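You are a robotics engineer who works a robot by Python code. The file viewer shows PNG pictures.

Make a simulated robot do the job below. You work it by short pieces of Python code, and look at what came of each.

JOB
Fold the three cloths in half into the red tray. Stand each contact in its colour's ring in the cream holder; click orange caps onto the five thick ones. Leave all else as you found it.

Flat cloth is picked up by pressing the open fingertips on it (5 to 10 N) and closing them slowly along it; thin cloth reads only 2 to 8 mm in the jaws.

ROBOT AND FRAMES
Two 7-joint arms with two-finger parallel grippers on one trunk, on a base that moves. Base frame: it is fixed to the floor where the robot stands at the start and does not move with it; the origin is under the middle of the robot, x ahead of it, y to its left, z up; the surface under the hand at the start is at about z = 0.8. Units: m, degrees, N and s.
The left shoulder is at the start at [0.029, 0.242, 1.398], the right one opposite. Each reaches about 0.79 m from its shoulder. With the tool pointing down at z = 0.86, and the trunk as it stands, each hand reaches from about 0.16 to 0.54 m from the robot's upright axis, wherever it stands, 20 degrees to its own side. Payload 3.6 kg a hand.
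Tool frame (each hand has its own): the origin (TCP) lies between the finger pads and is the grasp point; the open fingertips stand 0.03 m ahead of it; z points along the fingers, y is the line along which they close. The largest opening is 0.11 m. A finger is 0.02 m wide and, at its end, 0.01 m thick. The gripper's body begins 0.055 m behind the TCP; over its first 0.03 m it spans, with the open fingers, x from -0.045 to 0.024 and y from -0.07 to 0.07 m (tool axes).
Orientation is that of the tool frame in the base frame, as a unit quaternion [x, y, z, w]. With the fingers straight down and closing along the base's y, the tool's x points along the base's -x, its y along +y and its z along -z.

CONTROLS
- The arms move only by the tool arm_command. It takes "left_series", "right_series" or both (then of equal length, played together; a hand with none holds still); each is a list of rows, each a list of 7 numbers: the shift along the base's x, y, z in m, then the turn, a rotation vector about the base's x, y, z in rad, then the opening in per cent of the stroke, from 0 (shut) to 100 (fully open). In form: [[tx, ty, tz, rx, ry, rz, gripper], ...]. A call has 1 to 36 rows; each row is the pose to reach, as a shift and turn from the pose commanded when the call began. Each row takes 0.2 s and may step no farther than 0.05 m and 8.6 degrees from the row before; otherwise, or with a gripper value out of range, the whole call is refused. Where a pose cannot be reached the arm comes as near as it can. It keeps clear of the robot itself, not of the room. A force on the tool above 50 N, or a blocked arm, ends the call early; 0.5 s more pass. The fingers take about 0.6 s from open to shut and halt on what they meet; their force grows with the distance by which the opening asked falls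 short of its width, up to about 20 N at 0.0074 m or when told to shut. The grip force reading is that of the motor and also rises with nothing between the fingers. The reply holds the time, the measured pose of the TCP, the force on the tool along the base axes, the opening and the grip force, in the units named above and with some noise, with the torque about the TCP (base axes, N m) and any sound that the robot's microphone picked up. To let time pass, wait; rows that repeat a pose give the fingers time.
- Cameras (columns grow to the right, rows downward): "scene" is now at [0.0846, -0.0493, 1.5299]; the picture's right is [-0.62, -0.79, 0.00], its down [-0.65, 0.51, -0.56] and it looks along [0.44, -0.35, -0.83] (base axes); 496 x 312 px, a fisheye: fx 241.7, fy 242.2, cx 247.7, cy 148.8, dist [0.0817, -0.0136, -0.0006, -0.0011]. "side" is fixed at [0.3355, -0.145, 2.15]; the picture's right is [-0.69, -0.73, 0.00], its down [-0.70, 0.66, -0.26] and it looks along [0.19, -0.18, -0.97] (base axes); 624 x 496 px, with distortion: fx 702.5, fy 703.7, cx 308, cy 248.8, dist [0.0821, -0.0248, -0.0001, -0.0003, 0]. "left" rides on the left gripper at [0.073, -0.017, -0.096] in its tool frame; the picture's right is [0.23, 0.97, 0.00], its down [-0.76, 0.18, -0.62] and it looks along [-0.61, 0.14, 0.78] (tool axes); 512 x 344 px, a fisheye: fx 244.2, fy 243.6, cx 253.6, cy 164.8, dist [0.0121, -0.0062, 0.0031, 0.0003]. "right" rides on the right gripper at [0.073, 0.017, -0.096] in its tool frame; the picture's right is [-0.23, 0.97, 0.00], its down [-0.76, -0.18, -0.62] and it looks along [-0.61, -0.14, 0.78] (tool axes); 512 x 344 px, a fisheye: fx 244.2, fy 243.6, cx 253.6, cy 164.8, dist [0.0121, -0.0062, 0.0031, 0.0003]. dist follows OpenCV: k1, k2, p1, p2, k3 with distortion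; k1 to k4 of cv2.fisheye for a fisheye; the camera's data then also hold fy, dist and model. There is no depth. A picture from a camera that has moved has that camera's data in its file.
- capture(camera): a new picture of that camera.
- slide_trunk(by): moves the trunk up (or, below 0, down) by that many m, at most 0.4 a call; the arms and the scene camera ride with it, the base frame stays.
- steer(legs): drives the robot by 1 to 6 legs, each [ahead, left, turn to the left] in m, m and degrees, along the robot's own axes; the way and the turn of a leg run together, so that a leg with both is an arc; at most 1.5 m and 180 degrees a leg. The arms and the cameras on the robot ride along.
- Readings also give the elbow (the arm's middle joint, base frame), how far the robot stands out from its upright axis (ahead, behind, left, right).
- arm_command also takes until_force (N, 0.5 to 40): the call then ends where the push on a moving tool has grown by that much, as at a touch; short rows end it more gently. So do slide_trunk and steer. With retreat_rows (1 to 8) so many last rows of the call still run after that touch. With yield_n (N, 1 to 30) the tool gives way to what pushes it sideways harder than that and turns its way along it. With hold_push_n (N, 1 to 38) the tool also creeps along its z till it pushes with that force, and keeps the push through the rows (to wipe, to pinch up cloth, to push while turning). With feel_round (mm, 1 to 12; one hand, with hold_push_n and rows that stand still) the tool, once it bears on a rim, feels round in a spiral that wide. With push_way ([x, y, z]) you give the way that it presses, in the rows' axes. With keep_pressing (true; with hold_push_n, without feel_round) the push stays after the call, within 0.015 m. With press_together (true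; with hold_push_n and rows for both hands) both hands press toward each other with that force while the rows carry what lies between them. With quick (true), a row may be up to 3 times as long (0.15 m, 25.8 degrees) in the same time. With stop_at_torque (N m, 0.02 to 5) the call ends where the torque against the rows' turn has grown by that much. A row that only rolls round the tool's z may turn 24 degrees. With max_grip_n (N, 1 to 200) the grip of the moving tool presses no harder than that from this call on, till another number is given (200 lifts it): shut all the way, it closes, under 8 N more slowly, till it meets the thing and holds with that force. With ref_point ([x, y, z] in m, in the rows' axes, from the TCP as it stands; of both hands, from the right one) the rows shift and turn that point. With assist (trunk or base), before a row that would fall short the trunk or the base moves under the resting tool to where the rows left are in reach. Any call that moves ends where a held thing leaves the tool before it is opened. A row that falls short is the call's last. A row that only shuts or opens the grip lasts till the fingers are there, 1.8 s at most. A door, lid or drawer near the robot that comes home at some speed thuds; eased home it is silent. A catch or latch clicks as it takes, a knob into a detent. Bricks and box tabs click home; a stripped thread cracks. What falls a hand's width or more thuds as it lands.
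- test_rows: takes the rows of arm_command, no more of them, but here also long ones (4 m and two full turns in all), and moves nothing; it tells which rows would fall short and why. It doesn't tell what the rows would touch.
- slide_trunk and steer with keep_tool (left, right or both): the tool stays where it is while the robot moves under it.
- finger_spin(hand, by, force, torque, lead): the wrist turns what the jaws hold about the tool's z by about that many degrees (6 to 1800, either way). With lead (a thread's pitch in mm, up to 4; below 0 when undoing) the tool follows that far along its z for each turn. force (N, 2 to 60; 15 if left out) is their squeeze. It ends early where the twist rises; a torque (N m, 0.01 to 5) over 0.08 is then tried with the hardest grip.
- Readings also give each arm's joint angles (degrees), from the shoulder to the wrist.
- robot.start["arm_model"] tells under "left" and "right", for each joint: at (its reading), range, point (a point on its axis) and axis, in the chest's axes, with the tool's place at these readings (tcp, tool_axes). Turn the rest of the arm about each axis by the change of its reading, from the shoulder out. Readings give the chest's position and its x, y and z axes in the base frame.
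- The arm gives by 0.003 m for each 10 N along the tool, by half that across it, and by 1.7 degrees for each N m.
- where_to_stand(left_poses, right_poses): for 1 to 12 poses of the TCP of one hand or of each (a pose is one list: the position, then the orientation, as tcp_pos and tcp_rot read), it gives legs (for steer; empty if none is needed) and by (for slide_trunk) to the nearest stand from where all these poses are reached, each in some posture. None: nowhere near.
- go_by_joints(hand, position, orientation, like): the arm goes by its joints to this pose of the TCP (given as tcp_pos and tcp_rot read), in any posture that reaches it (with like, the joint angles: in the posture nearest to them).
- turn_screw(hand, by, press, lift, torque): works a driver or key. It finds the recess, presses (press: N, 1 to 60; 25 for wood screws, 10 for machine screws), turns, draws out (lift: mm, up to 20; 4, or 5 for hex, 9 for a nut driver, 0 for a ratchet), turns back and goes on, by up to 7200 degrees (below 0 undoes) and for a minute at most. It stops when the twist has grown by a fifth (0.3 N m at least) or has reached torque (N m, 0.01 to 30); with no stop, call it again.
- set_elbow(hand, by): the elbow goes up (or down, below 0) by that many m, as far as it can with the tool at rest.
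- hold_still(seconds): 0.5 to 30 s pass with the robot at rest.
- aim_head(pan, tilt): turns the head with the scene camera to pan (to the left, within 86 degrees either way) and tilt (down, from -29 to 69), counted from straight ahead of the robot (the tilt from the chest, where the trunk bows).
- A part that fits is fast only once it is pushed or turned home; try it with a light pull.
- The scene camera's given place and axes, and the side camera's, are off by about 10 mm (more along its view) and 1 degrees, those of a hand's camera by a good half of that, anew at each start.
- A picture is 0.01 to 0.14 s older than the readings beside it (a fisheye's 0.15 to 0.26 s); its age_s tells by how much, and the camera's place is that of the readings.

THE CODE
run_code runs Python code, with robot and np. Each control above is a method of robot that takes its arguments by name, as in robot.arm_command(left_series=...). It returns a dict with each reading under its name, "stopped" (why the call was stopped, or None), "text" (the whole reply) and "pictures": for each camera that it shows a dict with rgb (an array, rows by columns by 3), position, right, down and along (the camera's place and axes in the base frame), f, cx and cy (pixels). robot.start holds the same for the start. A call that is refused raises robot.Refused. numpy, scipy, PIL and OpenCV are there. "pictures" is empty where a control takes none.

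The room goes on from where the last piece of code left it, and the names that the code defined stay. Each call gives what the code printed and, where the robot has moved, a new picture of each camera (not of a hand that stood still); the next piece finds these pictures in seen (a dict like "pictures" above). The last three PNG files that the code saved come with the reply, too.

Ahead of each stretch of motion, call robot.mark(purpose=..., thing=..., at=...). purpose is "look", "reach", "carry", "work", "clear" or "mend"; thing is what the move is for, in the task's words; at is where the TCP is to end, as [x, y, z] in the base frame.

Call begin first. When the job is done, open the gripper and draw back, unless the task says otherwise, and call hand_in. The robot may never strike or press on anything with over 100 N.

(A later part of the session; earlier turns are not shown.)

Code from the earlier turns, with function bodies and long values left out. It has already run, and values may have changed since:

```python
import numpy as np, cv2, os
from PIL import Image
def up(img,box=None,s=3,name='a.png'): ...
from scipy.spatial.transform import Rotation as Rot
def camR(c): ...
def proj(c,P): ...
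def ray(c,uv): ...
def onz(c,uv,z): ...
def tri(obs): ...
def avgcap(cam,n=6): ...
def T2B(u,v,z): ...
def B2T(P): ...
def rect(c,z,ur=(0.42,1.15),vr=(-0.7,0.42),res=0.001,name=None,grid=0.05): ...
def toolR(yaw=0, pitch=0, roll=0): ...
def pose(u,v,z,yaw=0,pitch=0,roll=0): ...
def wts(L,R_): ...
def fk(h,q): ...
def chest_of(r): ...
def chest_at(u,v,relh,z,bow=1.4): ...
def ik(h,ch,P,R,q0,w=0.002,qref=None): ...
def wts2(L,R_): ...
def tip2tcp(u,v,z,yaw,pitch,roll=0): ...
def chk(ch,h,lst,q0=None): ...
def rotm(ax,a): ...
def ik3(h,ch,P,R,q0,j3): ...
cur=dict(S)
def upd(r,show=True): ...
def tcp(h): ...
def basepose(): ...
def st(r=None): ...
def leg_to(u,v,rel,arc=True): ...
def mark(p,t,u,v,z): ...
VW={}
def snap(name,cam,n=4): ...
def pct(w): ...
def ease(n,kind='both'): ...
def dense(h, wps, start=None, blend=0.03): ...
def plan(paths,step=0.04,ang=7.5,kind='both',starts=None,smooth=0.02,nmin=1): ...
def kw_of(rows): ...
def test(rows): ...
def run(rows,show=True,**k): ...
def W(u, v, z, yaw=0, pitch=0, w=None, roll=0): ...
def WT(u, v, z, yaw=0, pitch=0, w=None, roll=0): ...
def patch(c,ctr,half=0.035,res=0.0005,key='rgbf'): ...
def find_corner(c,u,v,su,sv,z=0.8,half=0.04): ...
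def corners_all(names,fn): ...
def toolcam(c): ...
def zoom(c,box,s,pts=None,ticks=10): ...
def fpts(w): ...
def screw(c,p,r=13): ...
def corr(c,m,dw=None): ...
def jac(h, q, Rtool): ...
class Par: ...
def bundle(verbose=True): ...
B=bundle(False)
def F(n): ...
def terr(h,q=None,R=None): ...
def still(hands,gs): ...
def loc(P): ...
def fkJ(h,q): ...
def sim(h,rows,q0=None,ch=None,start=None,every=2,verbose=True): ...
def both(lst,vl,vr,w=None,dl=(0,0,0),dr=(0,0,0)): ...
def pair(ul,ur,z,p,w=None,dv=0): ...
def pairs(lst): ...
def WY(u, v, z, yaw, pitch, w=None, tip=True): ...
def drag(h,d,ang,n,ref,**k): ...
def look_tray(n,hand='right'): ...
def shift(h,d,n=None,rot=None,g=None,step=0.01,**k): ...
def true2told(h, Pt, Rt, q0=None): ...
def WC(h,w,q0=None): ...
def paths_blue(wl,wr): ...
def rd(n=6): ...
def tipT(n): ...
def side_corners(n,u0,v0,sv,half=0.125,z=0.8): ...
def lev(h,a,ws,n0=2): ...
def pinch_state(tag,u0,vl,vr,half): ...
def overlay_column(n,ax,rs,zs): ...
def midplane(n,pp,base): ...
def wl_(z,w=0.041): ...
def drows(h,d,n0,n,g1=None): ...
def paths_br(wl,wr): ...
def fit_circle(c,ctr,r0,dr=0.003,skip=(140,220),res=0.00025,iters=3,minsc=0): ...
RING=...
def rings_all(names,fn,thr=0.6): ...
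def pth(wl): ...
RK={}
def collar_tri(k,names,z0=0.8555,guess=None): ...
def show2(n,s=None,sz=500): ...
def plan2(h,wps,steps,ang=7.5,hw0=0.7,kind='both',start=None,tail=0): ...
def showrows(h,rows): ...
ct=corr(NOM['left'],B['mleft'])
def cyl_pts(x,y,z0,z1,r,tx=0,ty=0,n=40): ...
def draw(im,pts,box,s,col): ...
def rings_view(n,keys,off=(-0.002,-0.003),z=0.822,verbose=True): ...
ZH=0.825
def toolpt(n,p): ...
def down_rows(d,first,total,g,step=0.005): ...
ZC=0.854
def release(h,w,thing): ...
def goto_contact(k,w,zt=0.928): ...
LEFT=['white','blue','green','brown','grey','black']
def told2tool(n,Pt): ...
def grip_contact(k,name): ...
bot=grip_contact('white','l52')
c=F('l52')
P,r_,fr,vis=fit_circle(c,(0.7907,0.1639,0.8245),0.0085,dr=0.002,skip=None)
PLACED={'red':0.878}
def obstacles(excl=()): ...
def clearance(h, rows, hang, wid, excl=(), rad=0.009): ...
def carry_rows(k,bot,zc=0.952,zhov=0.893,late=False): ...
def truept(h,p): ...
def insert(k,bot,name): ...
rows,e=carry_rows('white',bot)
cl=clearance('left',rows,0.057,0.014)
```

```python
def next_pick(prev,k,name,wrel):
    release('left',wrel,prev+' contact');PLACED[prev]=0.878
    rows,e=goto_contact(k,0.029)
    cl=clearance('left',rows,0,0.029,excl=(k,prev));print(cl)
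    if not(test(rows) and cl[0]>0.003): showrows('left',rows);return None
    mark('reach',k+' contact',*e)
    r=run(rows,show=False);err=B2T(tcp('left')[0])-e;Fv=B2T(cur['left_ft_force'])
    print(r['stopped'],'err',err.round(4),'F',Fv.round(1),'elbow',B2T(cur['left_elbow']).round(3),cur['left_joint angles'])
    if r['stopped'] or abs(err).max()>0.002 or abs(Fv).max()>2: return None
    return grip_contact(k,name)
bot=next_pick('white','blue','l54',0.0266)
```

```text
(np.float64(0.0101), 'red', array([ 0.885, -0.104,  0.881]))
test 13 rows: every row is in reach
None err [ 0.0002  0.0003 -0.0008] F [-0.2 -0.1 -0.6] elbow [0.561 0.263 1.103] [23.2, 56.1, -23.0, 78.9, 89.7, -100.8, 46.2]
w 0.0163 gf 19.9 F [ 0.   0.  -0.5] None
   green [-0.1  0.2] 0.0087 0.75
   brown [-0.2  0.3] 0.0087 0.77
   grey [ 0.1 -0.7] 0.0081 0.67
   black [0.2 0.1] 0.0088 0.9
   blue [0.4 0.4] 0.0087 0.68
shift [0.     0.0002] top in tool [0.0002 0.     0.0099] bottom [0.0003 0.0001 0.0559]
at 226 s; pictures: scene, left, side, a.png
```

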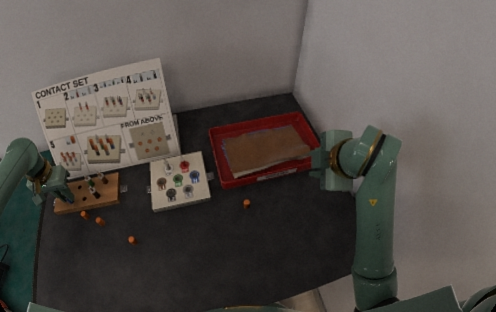

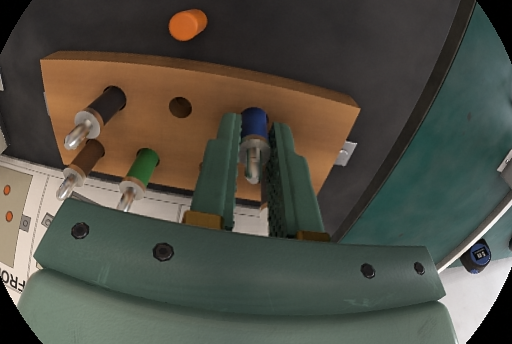

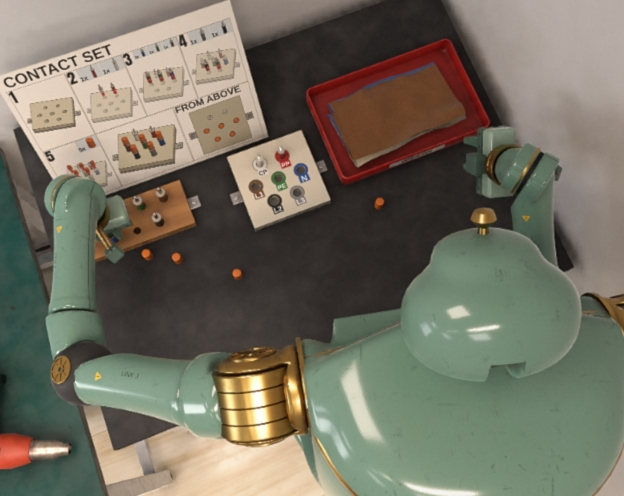

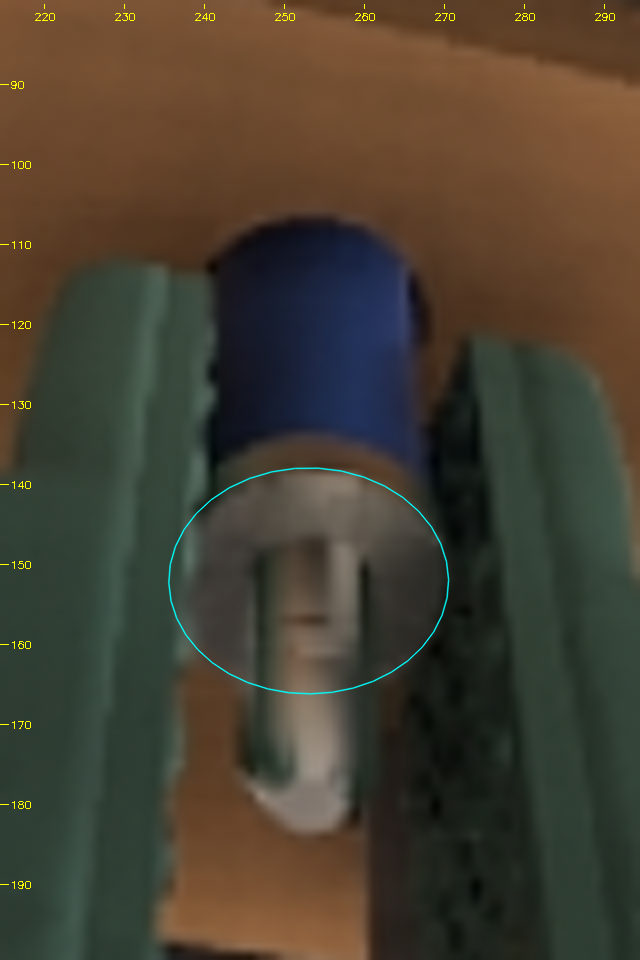

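```python
def place(k,bot,name,late=False):
    rows,e=carry_rows(k,bot,late=late)
    cl=clearance('left',rows,0.057,0.0176);print(cl)
    if not(test(rows) and cl[0]>0.006): showrows('left',rows);return None
    mark('carry',k+' contact',e[0],e[1],0.865)
    r=run(rows,show=False);print(r['stopped'],(B2T(tcp('left')[0])-e).round(4),cur['left_width'])
    if not r['stopped']: return insert(k,bot,name)
b=place('blue',bot,'l55')
```

```text
(np.float64(0.018), 'black', array([0.842, 0.109, 0.952]))
test 14 rows: every row is in reach
None [ 0.0004 -0.0001 -0.0007] 0.0163
bottom [ 0.845  -0.1772  0.8364] corr [-0.0006 -0.0003]
stopped in row 7 (left hand): the force on the tool changed by as much as was asked; the commanded pose now lies on the row's line, as far along as the tool got
bottom now [ 0.8443 -0.1775  0.8106] F [-0.1  0.1 -0.5] w 0.0163 []
at 232 s; pictures: scene, left, side, a.png
```

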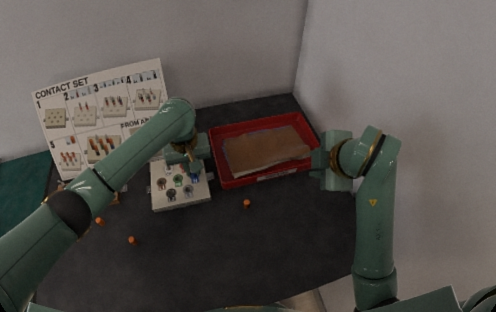

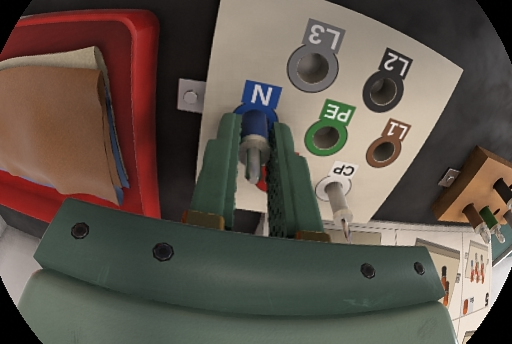

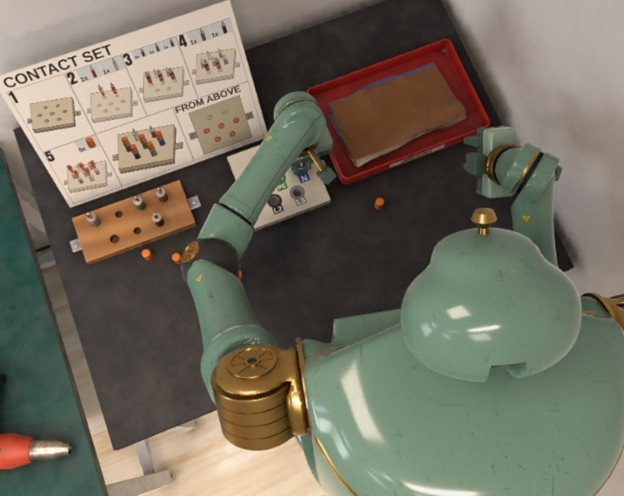

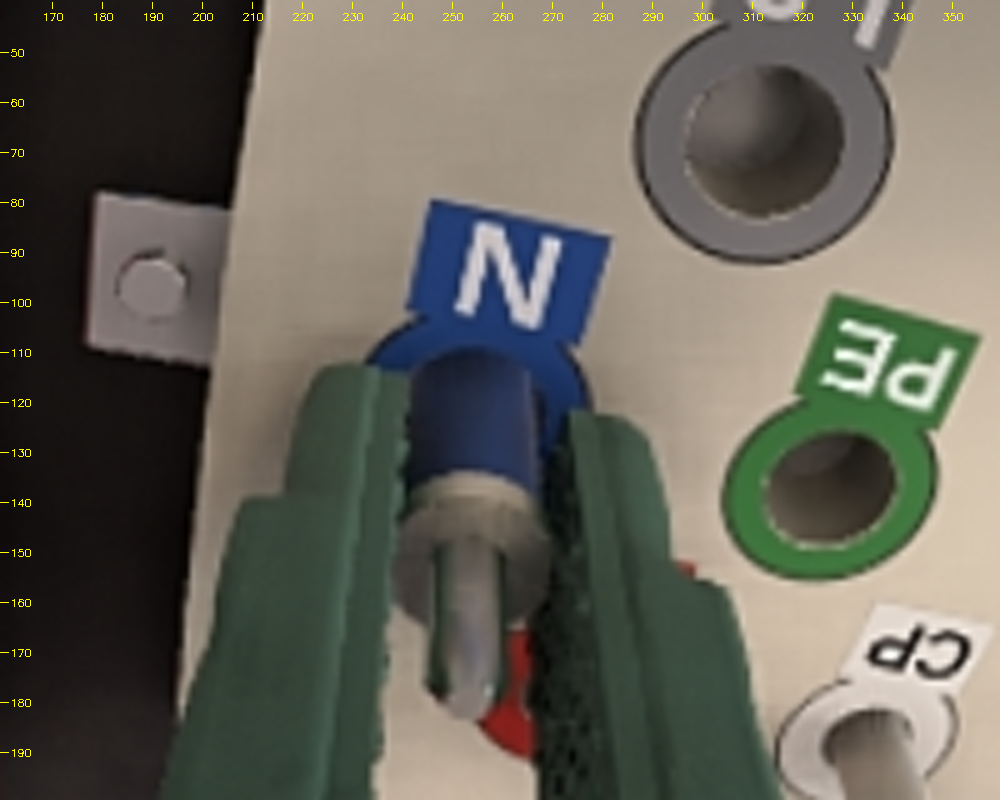

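```python
o=rings_view('l55',['grey','black','green','brown'],off=(0,0),z=ZH)
for k in o: print(k,((o[k][0]-RING[k])*1000).round(1))
bot=next_pick('blue','green','l56',0.029)
```

```text
l55 grey [ 0.8024 -0.1536] 0.0148 1.0
l55 black [ 0.8019 -0.1055] 0.0147 1.0
l55 green [ 0.8437 -0.1292] 0.0148 1.0
l55 brown [ 0.8433 -0.0811] 0.0147 1.0
grey [-0.3  0.4]
black [-0.4  0.5]
green [-0.2  0.3]
brown [-0.2  0.5]
(np.float64(0.007), 'brown', array([0.886, 0.142, 0.912]))
test 13 rows: every row is in reach
None err [-0.0003  0.0001 -0.0001] F [ 0.   0.  -0.3] elbow [0.608 0.214 1.088] [36.1, 46.0, -30.6, 71.9, 85.8, -105.3, 51.7]
w 0.0163 gf 20.0 F [-0.1  0.2 -0.2] None
   brown [-0.1 -0.3] 0.0088 0.87
   grey [-0.1 -0. ] 0.0089 0.75
   black [-0.4 -0.2] 0.0089 0.87
   green [-0.3 -0.1] 0.0087 0.6
shift [-0.0002 -0.0002] top in tool [ 0.0003 -0.      0.0102] bottom [0.0003 0.0001 0.0562]
at 236 s; pictures: scene, left, side, a.png
```

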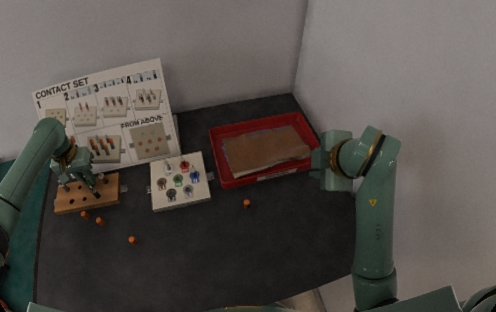

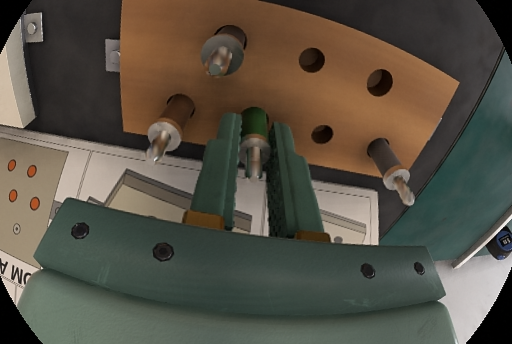

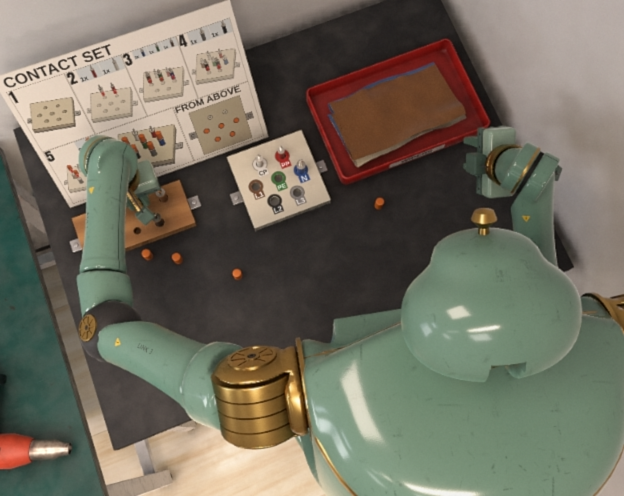

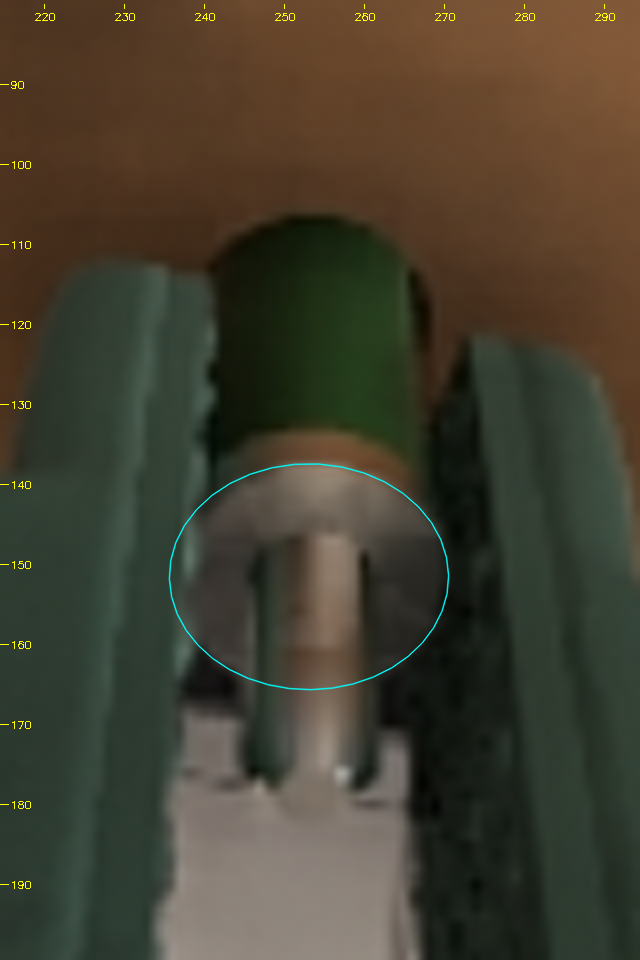

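```python
for k in ('grey','black'): RING[k]=tuple((np.array(RING[k])+o[k][0])/2)
b=place('green',bot,'l57')
```

```text
(np.float64(0.013), 'brown', array([0.883, 0.121, 0.945]))
test 12 rows: every row is in reach
None [-0.0002 -0.0002 -0.0006] 0.0163
bottom [ 0.8438 -0.1292  0.8361] corr [ 0.0001 -0.0004]
stopped in row 7 (left hand): the force on the tool changed by as much as was asked; the commanded pose now lies on the row's line, as far along as the tool got
bottom now [ 0.8449 -0.1296  0.81  ] F [0.3 0.4 0.8] w 0.0163 []
at 241 s; pictures: scene, left, side, a.png
```

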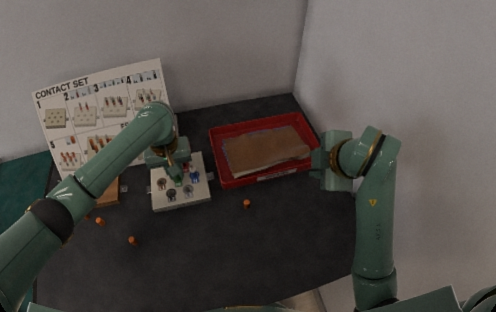

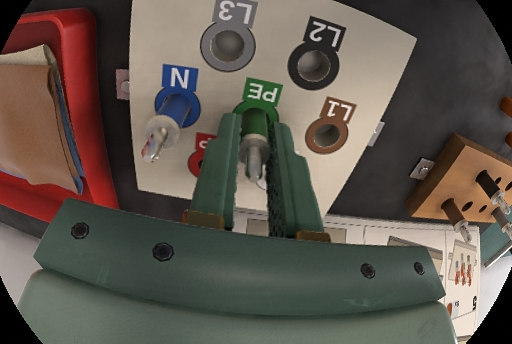

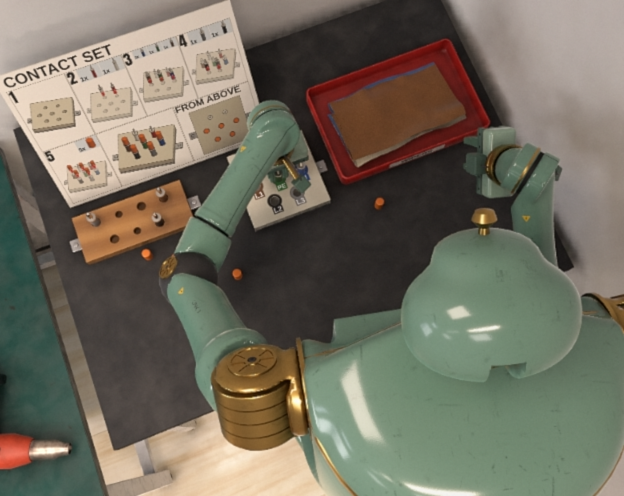

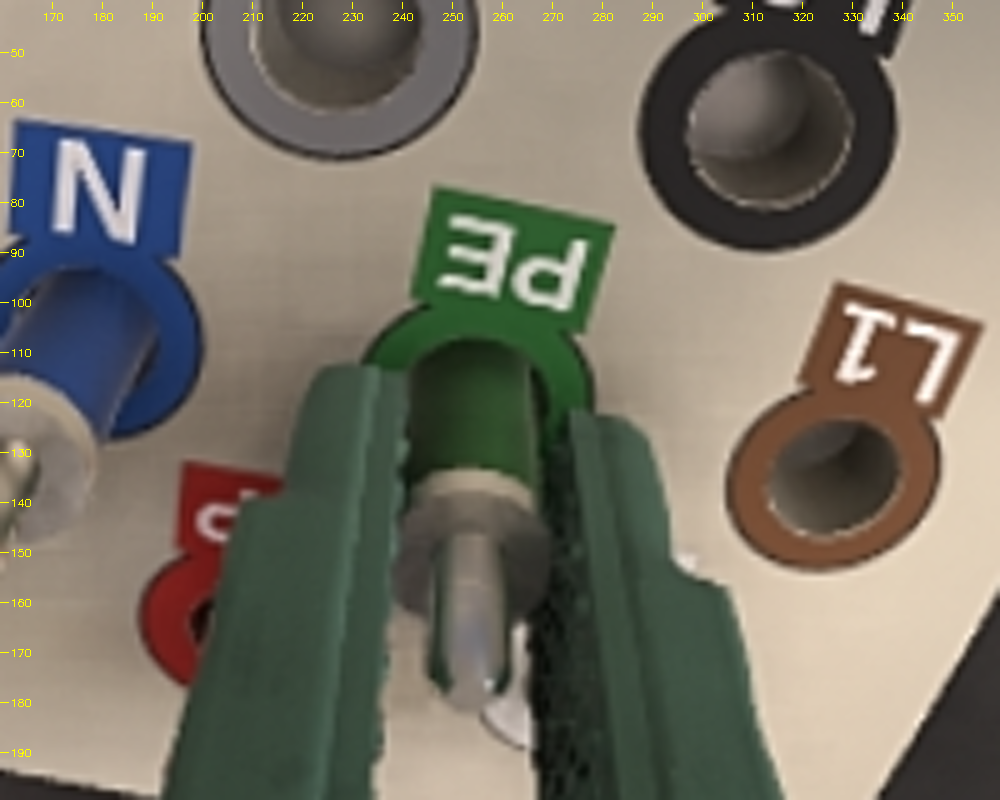

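```python
bot=next_pick('green','brown','l58',0.029)
```

```text
(np.float64(0.0103), 'blue', array([ 0.844, -0.128,  0.865]))
test 11 rows: every row is in reach
None err [0.0001 0.0006 0.0001] F [ 0.3 -0.1 -0.3] elbow [0.617 0.197 1.082] [38.3, 42.8, -34.1, 74.2, 85.6, -107.6, 58.6]
w 0.0163 gf 20.6 F [ 0.3  0.  -0.4] None
   grey [-0.2  0. ] 0.0088 0.82
   black [-0.3 -0.1] 0.0088 0.85
   brown [0.  0.8] 0.0088 0.73
shift [-0.0002 -0.    ] top in tool [ 0.0007 -0.0004  0.0105] bottom [ 0.0004 -0.0002  0.0565]
at 245 s; pictures: scene, left, side, a.png
```

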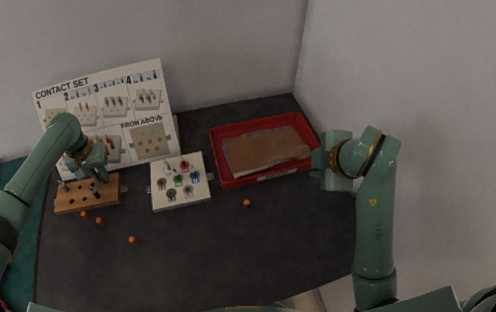

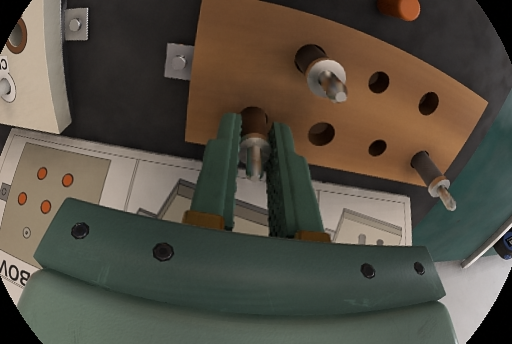

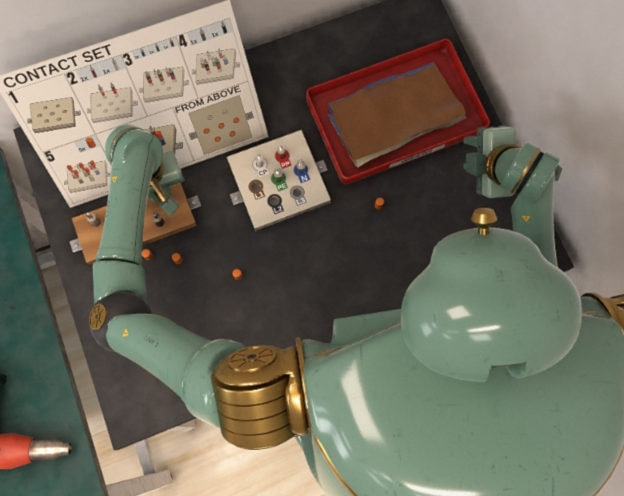

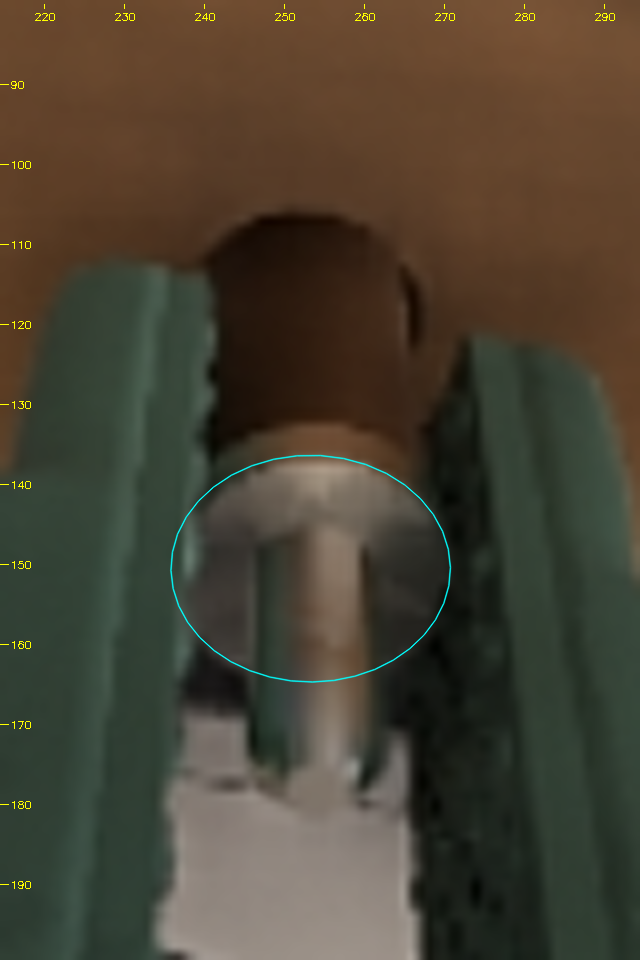

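```python
b=place('brown',bot,'l59')
```

```text
(np.float64(0.0164), 'green', array([ 0.843, -0.079,  0.892]))
test 10 rows: every row is in reach
None [-0.0001 -0.001  -0.0002] 0.0163
bottom [ 0.8433 -0.0819  0.8363] corr [0.0001 0.0004]
stopped in row 7 (left hand): the force on the tool changed by as much as was asked; the commanded pose now lies on the row's line, as far along as the tool got
bottom now [ 0.8435 -0.0807  0.8104] F [-0.   0.6 -0.7] w 0.0163 []
at 249 s; pictures: scene, left, side, a.png
```

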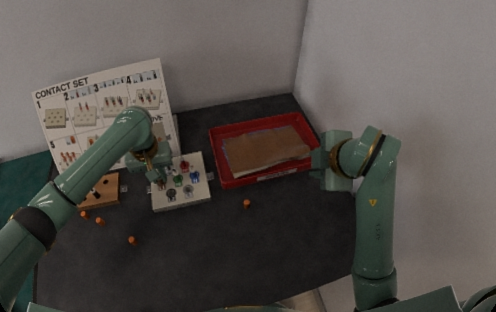

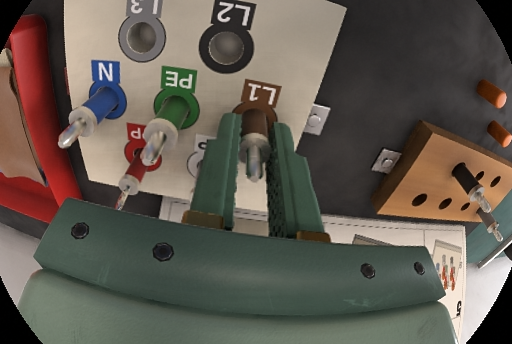

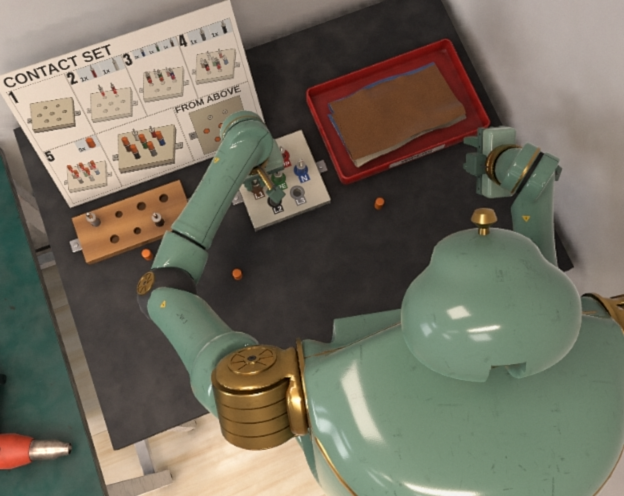

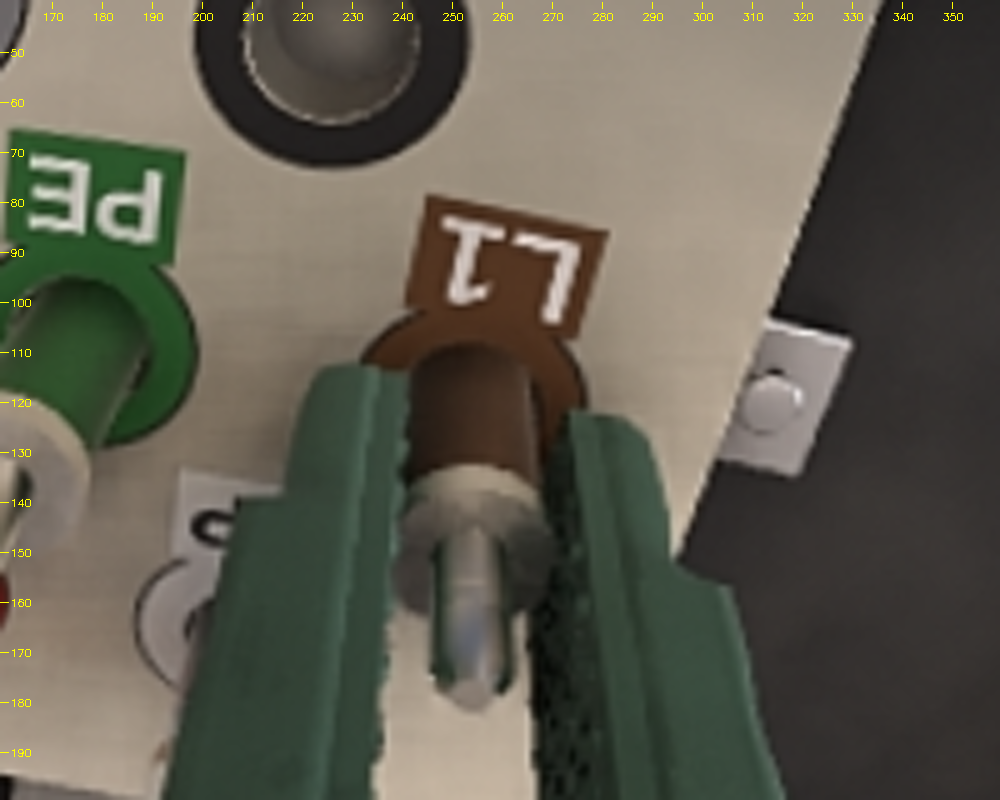

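```python
bot=next_pick('brown','grey','l60',0.029)
```

```text
(np.float64(0.0108), 'green', array([ 0.844, -0.079,  0.865]))
test 13 rows: every row is in reach
None err [-0.0005  0.0005  0.0003] F [-0.2  0.1 -0.2] elbow [0.6   0.239 1.107] [35.7, 51.8, -27.6, 61.6, 88.0, -99.6, 35.6]
w 0.0163 gf 20.1 F [-0.2  0.8  0.3] None
   black [ 0.  -0.2] 0.0088 0.88
   grey [-0.1 -0.1] 0.0087 0.65
shift [ 0.     -0.0002] top in tool [-0.0004  0.0003  0.0105] bottom [-0.0003  0.0004  0.0565]
at 254 s; pictures: scene, left, side, a.png
```

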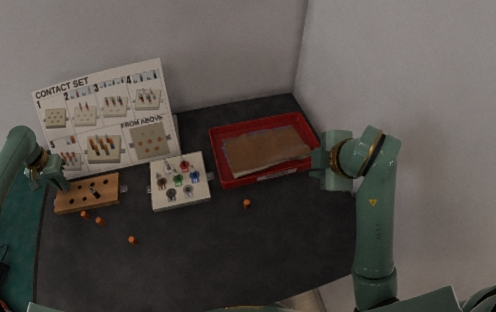

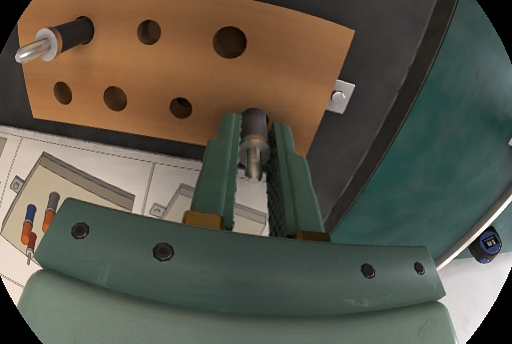

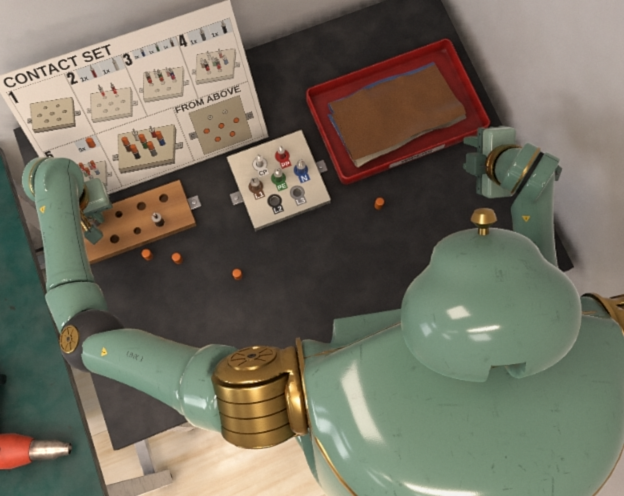

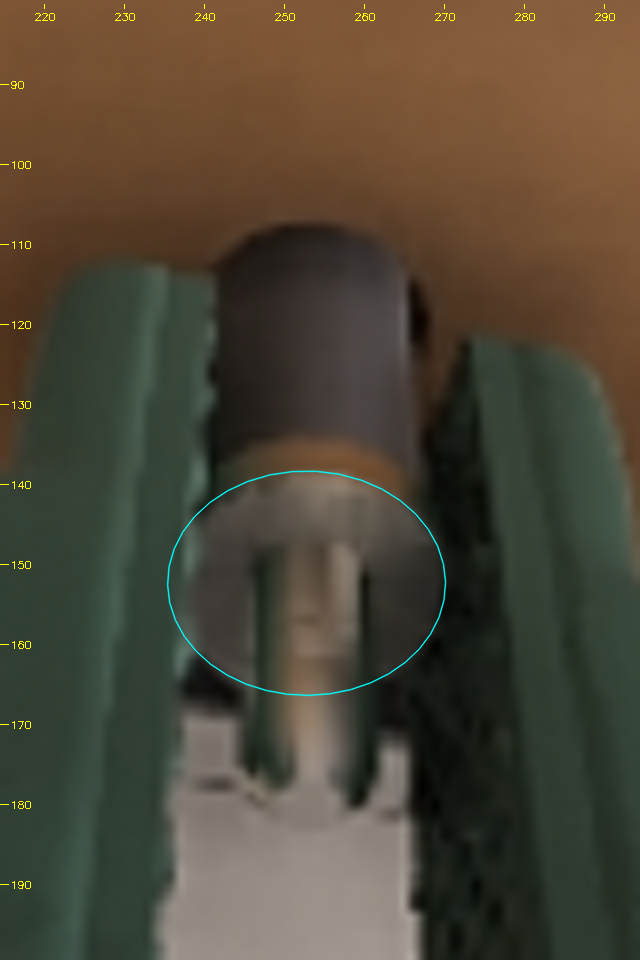

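```python
rows,e=carry_rows('grey',bot);cl=clearance('left',rows,0.057,0.0176);print(cl)
b=place('grey',bot,'l61',late=cl[0]<0.012)
```

```text
(np.float64(0.0088), 'brown', array([ 0.817, -0.08 ,  0.938]))
(np.float64(0.018), 'black', array([0.859, 0.116, 0.952]))
test 15 rows: every row is in reach
None [ 0.0002 -0.0003 -0.0005] 0.0163
bottom [ 0.803  -0.1538  0.836 ] corr [-0.0005  0.    ]
stopped in row 7 (left hand): the force on the tool changed by as much as was asked; the commanded pose now lies on the row's line, as far along as the tool got
bottom now [ 0.8028 -0.1535  0.8101] F [0.1 0.5 0.9] w 0.0163 []
at 259 s; pictures: scene, left, side, a.png
```

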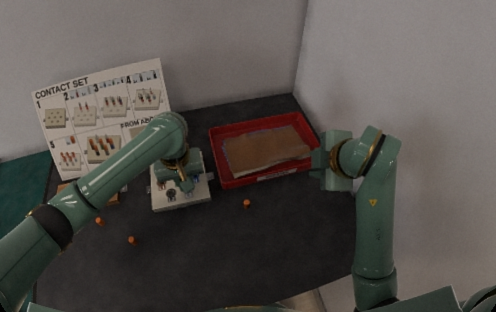

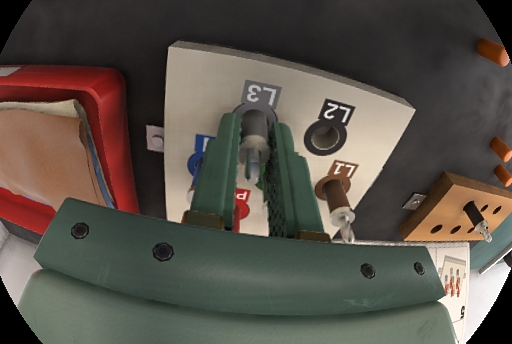

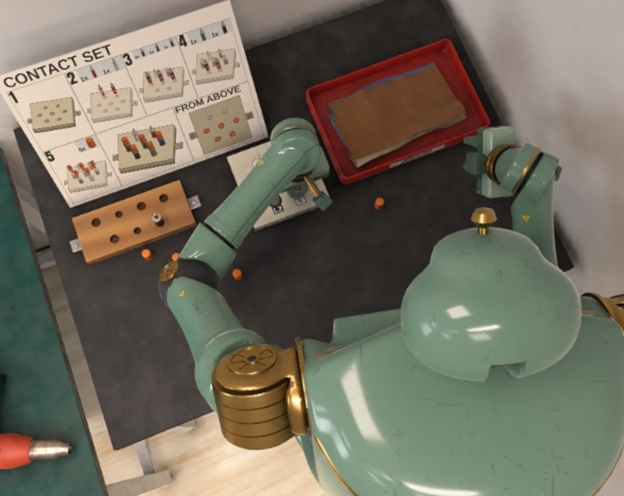

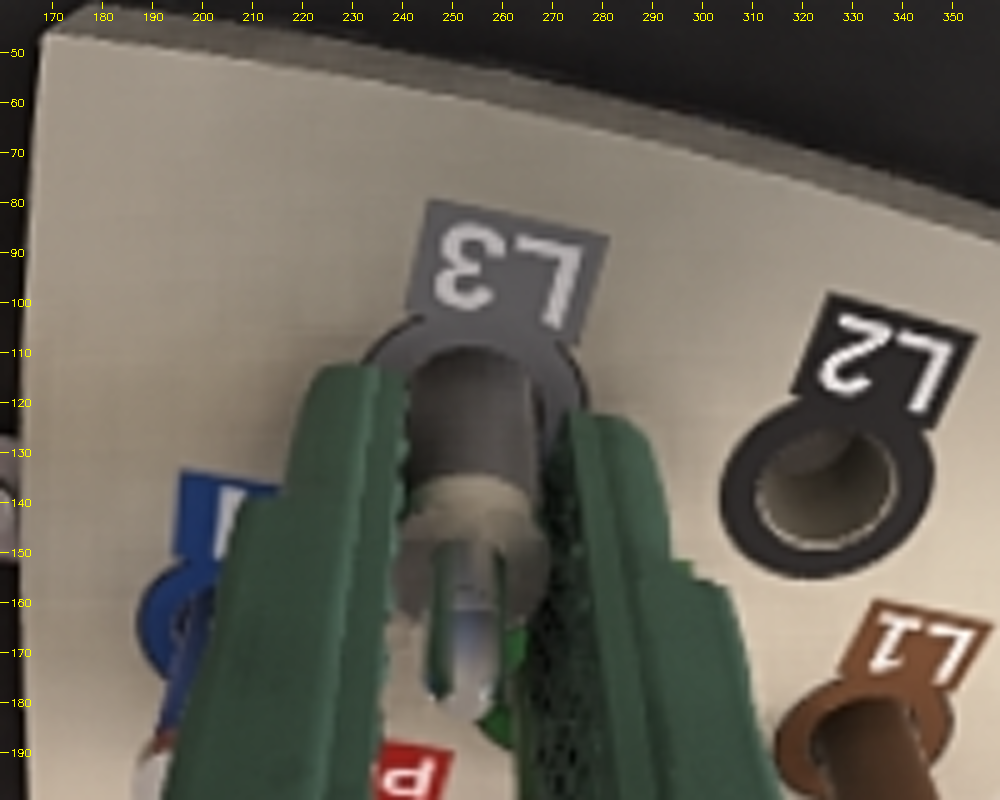

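```python
bot=next_pick('grey','black','l62',0.029)
```

```text
(np.float64(0.0216), 'brown', array([ 0.817, -0.046,  0.928]))
test 12 rows: every row is in reach
None err [ 0.0006  0.0001 -0.0005] F [0.1 0.5 0.1] elbow [0.582 0.239 1.091] [29.6, 51.5, -33.5, 86.6, 88.2, -104.2, 62.1]
w 0.0163 gf 19.8 F [-0.4  0.2  1.2] None
   black [-0.4  0.3] 0.0087 0.68
shift [0. 0.] top in tool [ 0.0002 -0.0002  0.0099] bottom [ 0.0001 -0.0003  0.0559]
at 264 s; pictures: scene, left, side, a.png
```

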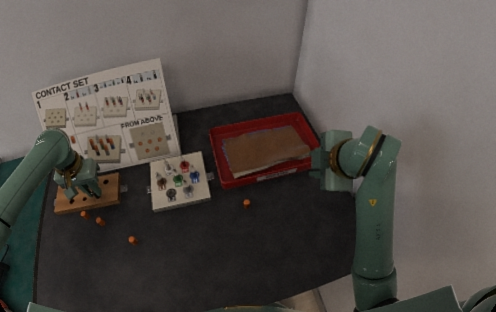

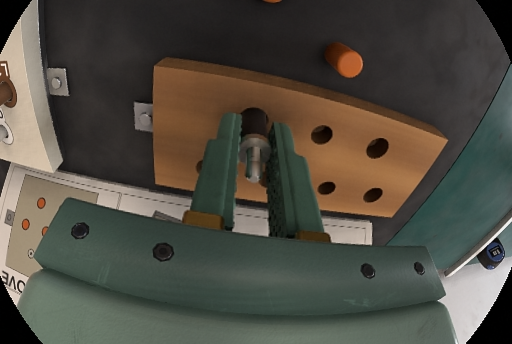

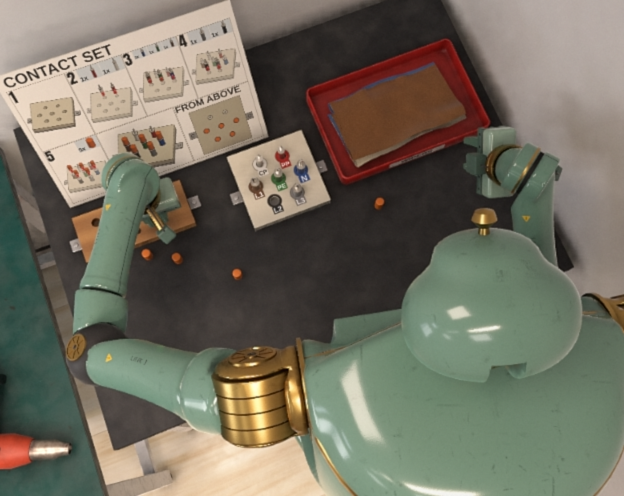

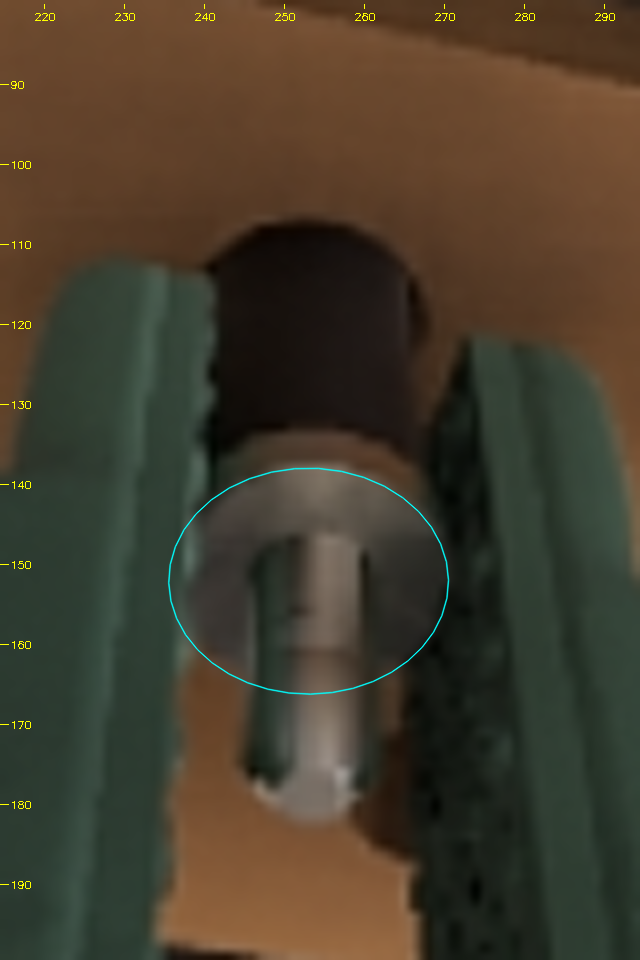

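```python
k='black';h='left';P0=B2T(tcp(h)[0]);R0=tcp(h)[1];u,v=RING[k]
end=WC(h,W(u+bot[0],v,0.893,w=0));e=B2T(end[0]);d=e[:2]-P0[:2];L=np.linalg.norm(d);d/=L
mid=lambda s,z:(T2B(*(P0[:2]+d*s),z),end[1],0)
rows=plan2(h,[(T2B(P0[0],P0[1],0.885),R0,0),(T2B(P0[0],P0[1],0.898),R0,0),mid(0.04,0.92),mid(L-0.025,0.92),mid(L,0.904),end],[0.014,0.022,0.04,0.047,0.03,0.02],hw0=0.5)
showrows(h,rows);cl=clearance('left',rows,0.057,0.0176);print(cl)
if test(rows) and cl[0]>0.008:
    mark('carry',k+' contact',e[0],e[1],0.865)
    r=run(rows,show=False);print(r['stopped'],(B2T(tcp('left')[0])-e).round(4),cur['left_width'])
    if not r['stopped']: b=insert(k,bot,'l63')
```

```text
[0.842  0.1223 0.8721] [0. 0. 0.] 0.0
   [0.8419 0.1222 0.8881] [0. 0. 0.] 0.0
   [0.8386 0.1032 0.9086] [-0.  -0.1  0. ] 0.0
   [0.8312 0.0623 0.9199] [-0.  -0.2  0. ] 0.0
   [0.8227 0.0146 0.92  ] [-0.  -0.2  0. ] 0.0
   [ 0.8142 -0.0332  0.92  ] [-0.  -0.2  0. ] 0.0
   [ 0.8063 -0.0775  0.9173] [-0.  -0.2  0. ] 0.0
   [ 0.8021 -0.101   0.9018] [-0.  -0.2  0. ] 0.0
   [ 0.8016 -0.1035  0.8919] [-0.  -0.2  0. ] 0.0
(np.float64(0.0165), 'grey', array([ 0.802, -0.103,  0.892]))
test 9 rows: every row is in reach
None [ 0.0007  0.0003 -0.0005] 0.0163
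bottom [ 0.8026 -0.1049  0.8366] corr [-0.0005 -0.0008]
stopped in row 7 (left hand): the force on the tool changed by as much as was asked; the commanded pose now lies on the row's line, as far along as the tool got
bottom now [ 0.8019 -0.1055  0.8107] F [-0.2  0.2 -0.4] w 0.0163 []
at 268 s; pictures: scene, left, side, a.png
```

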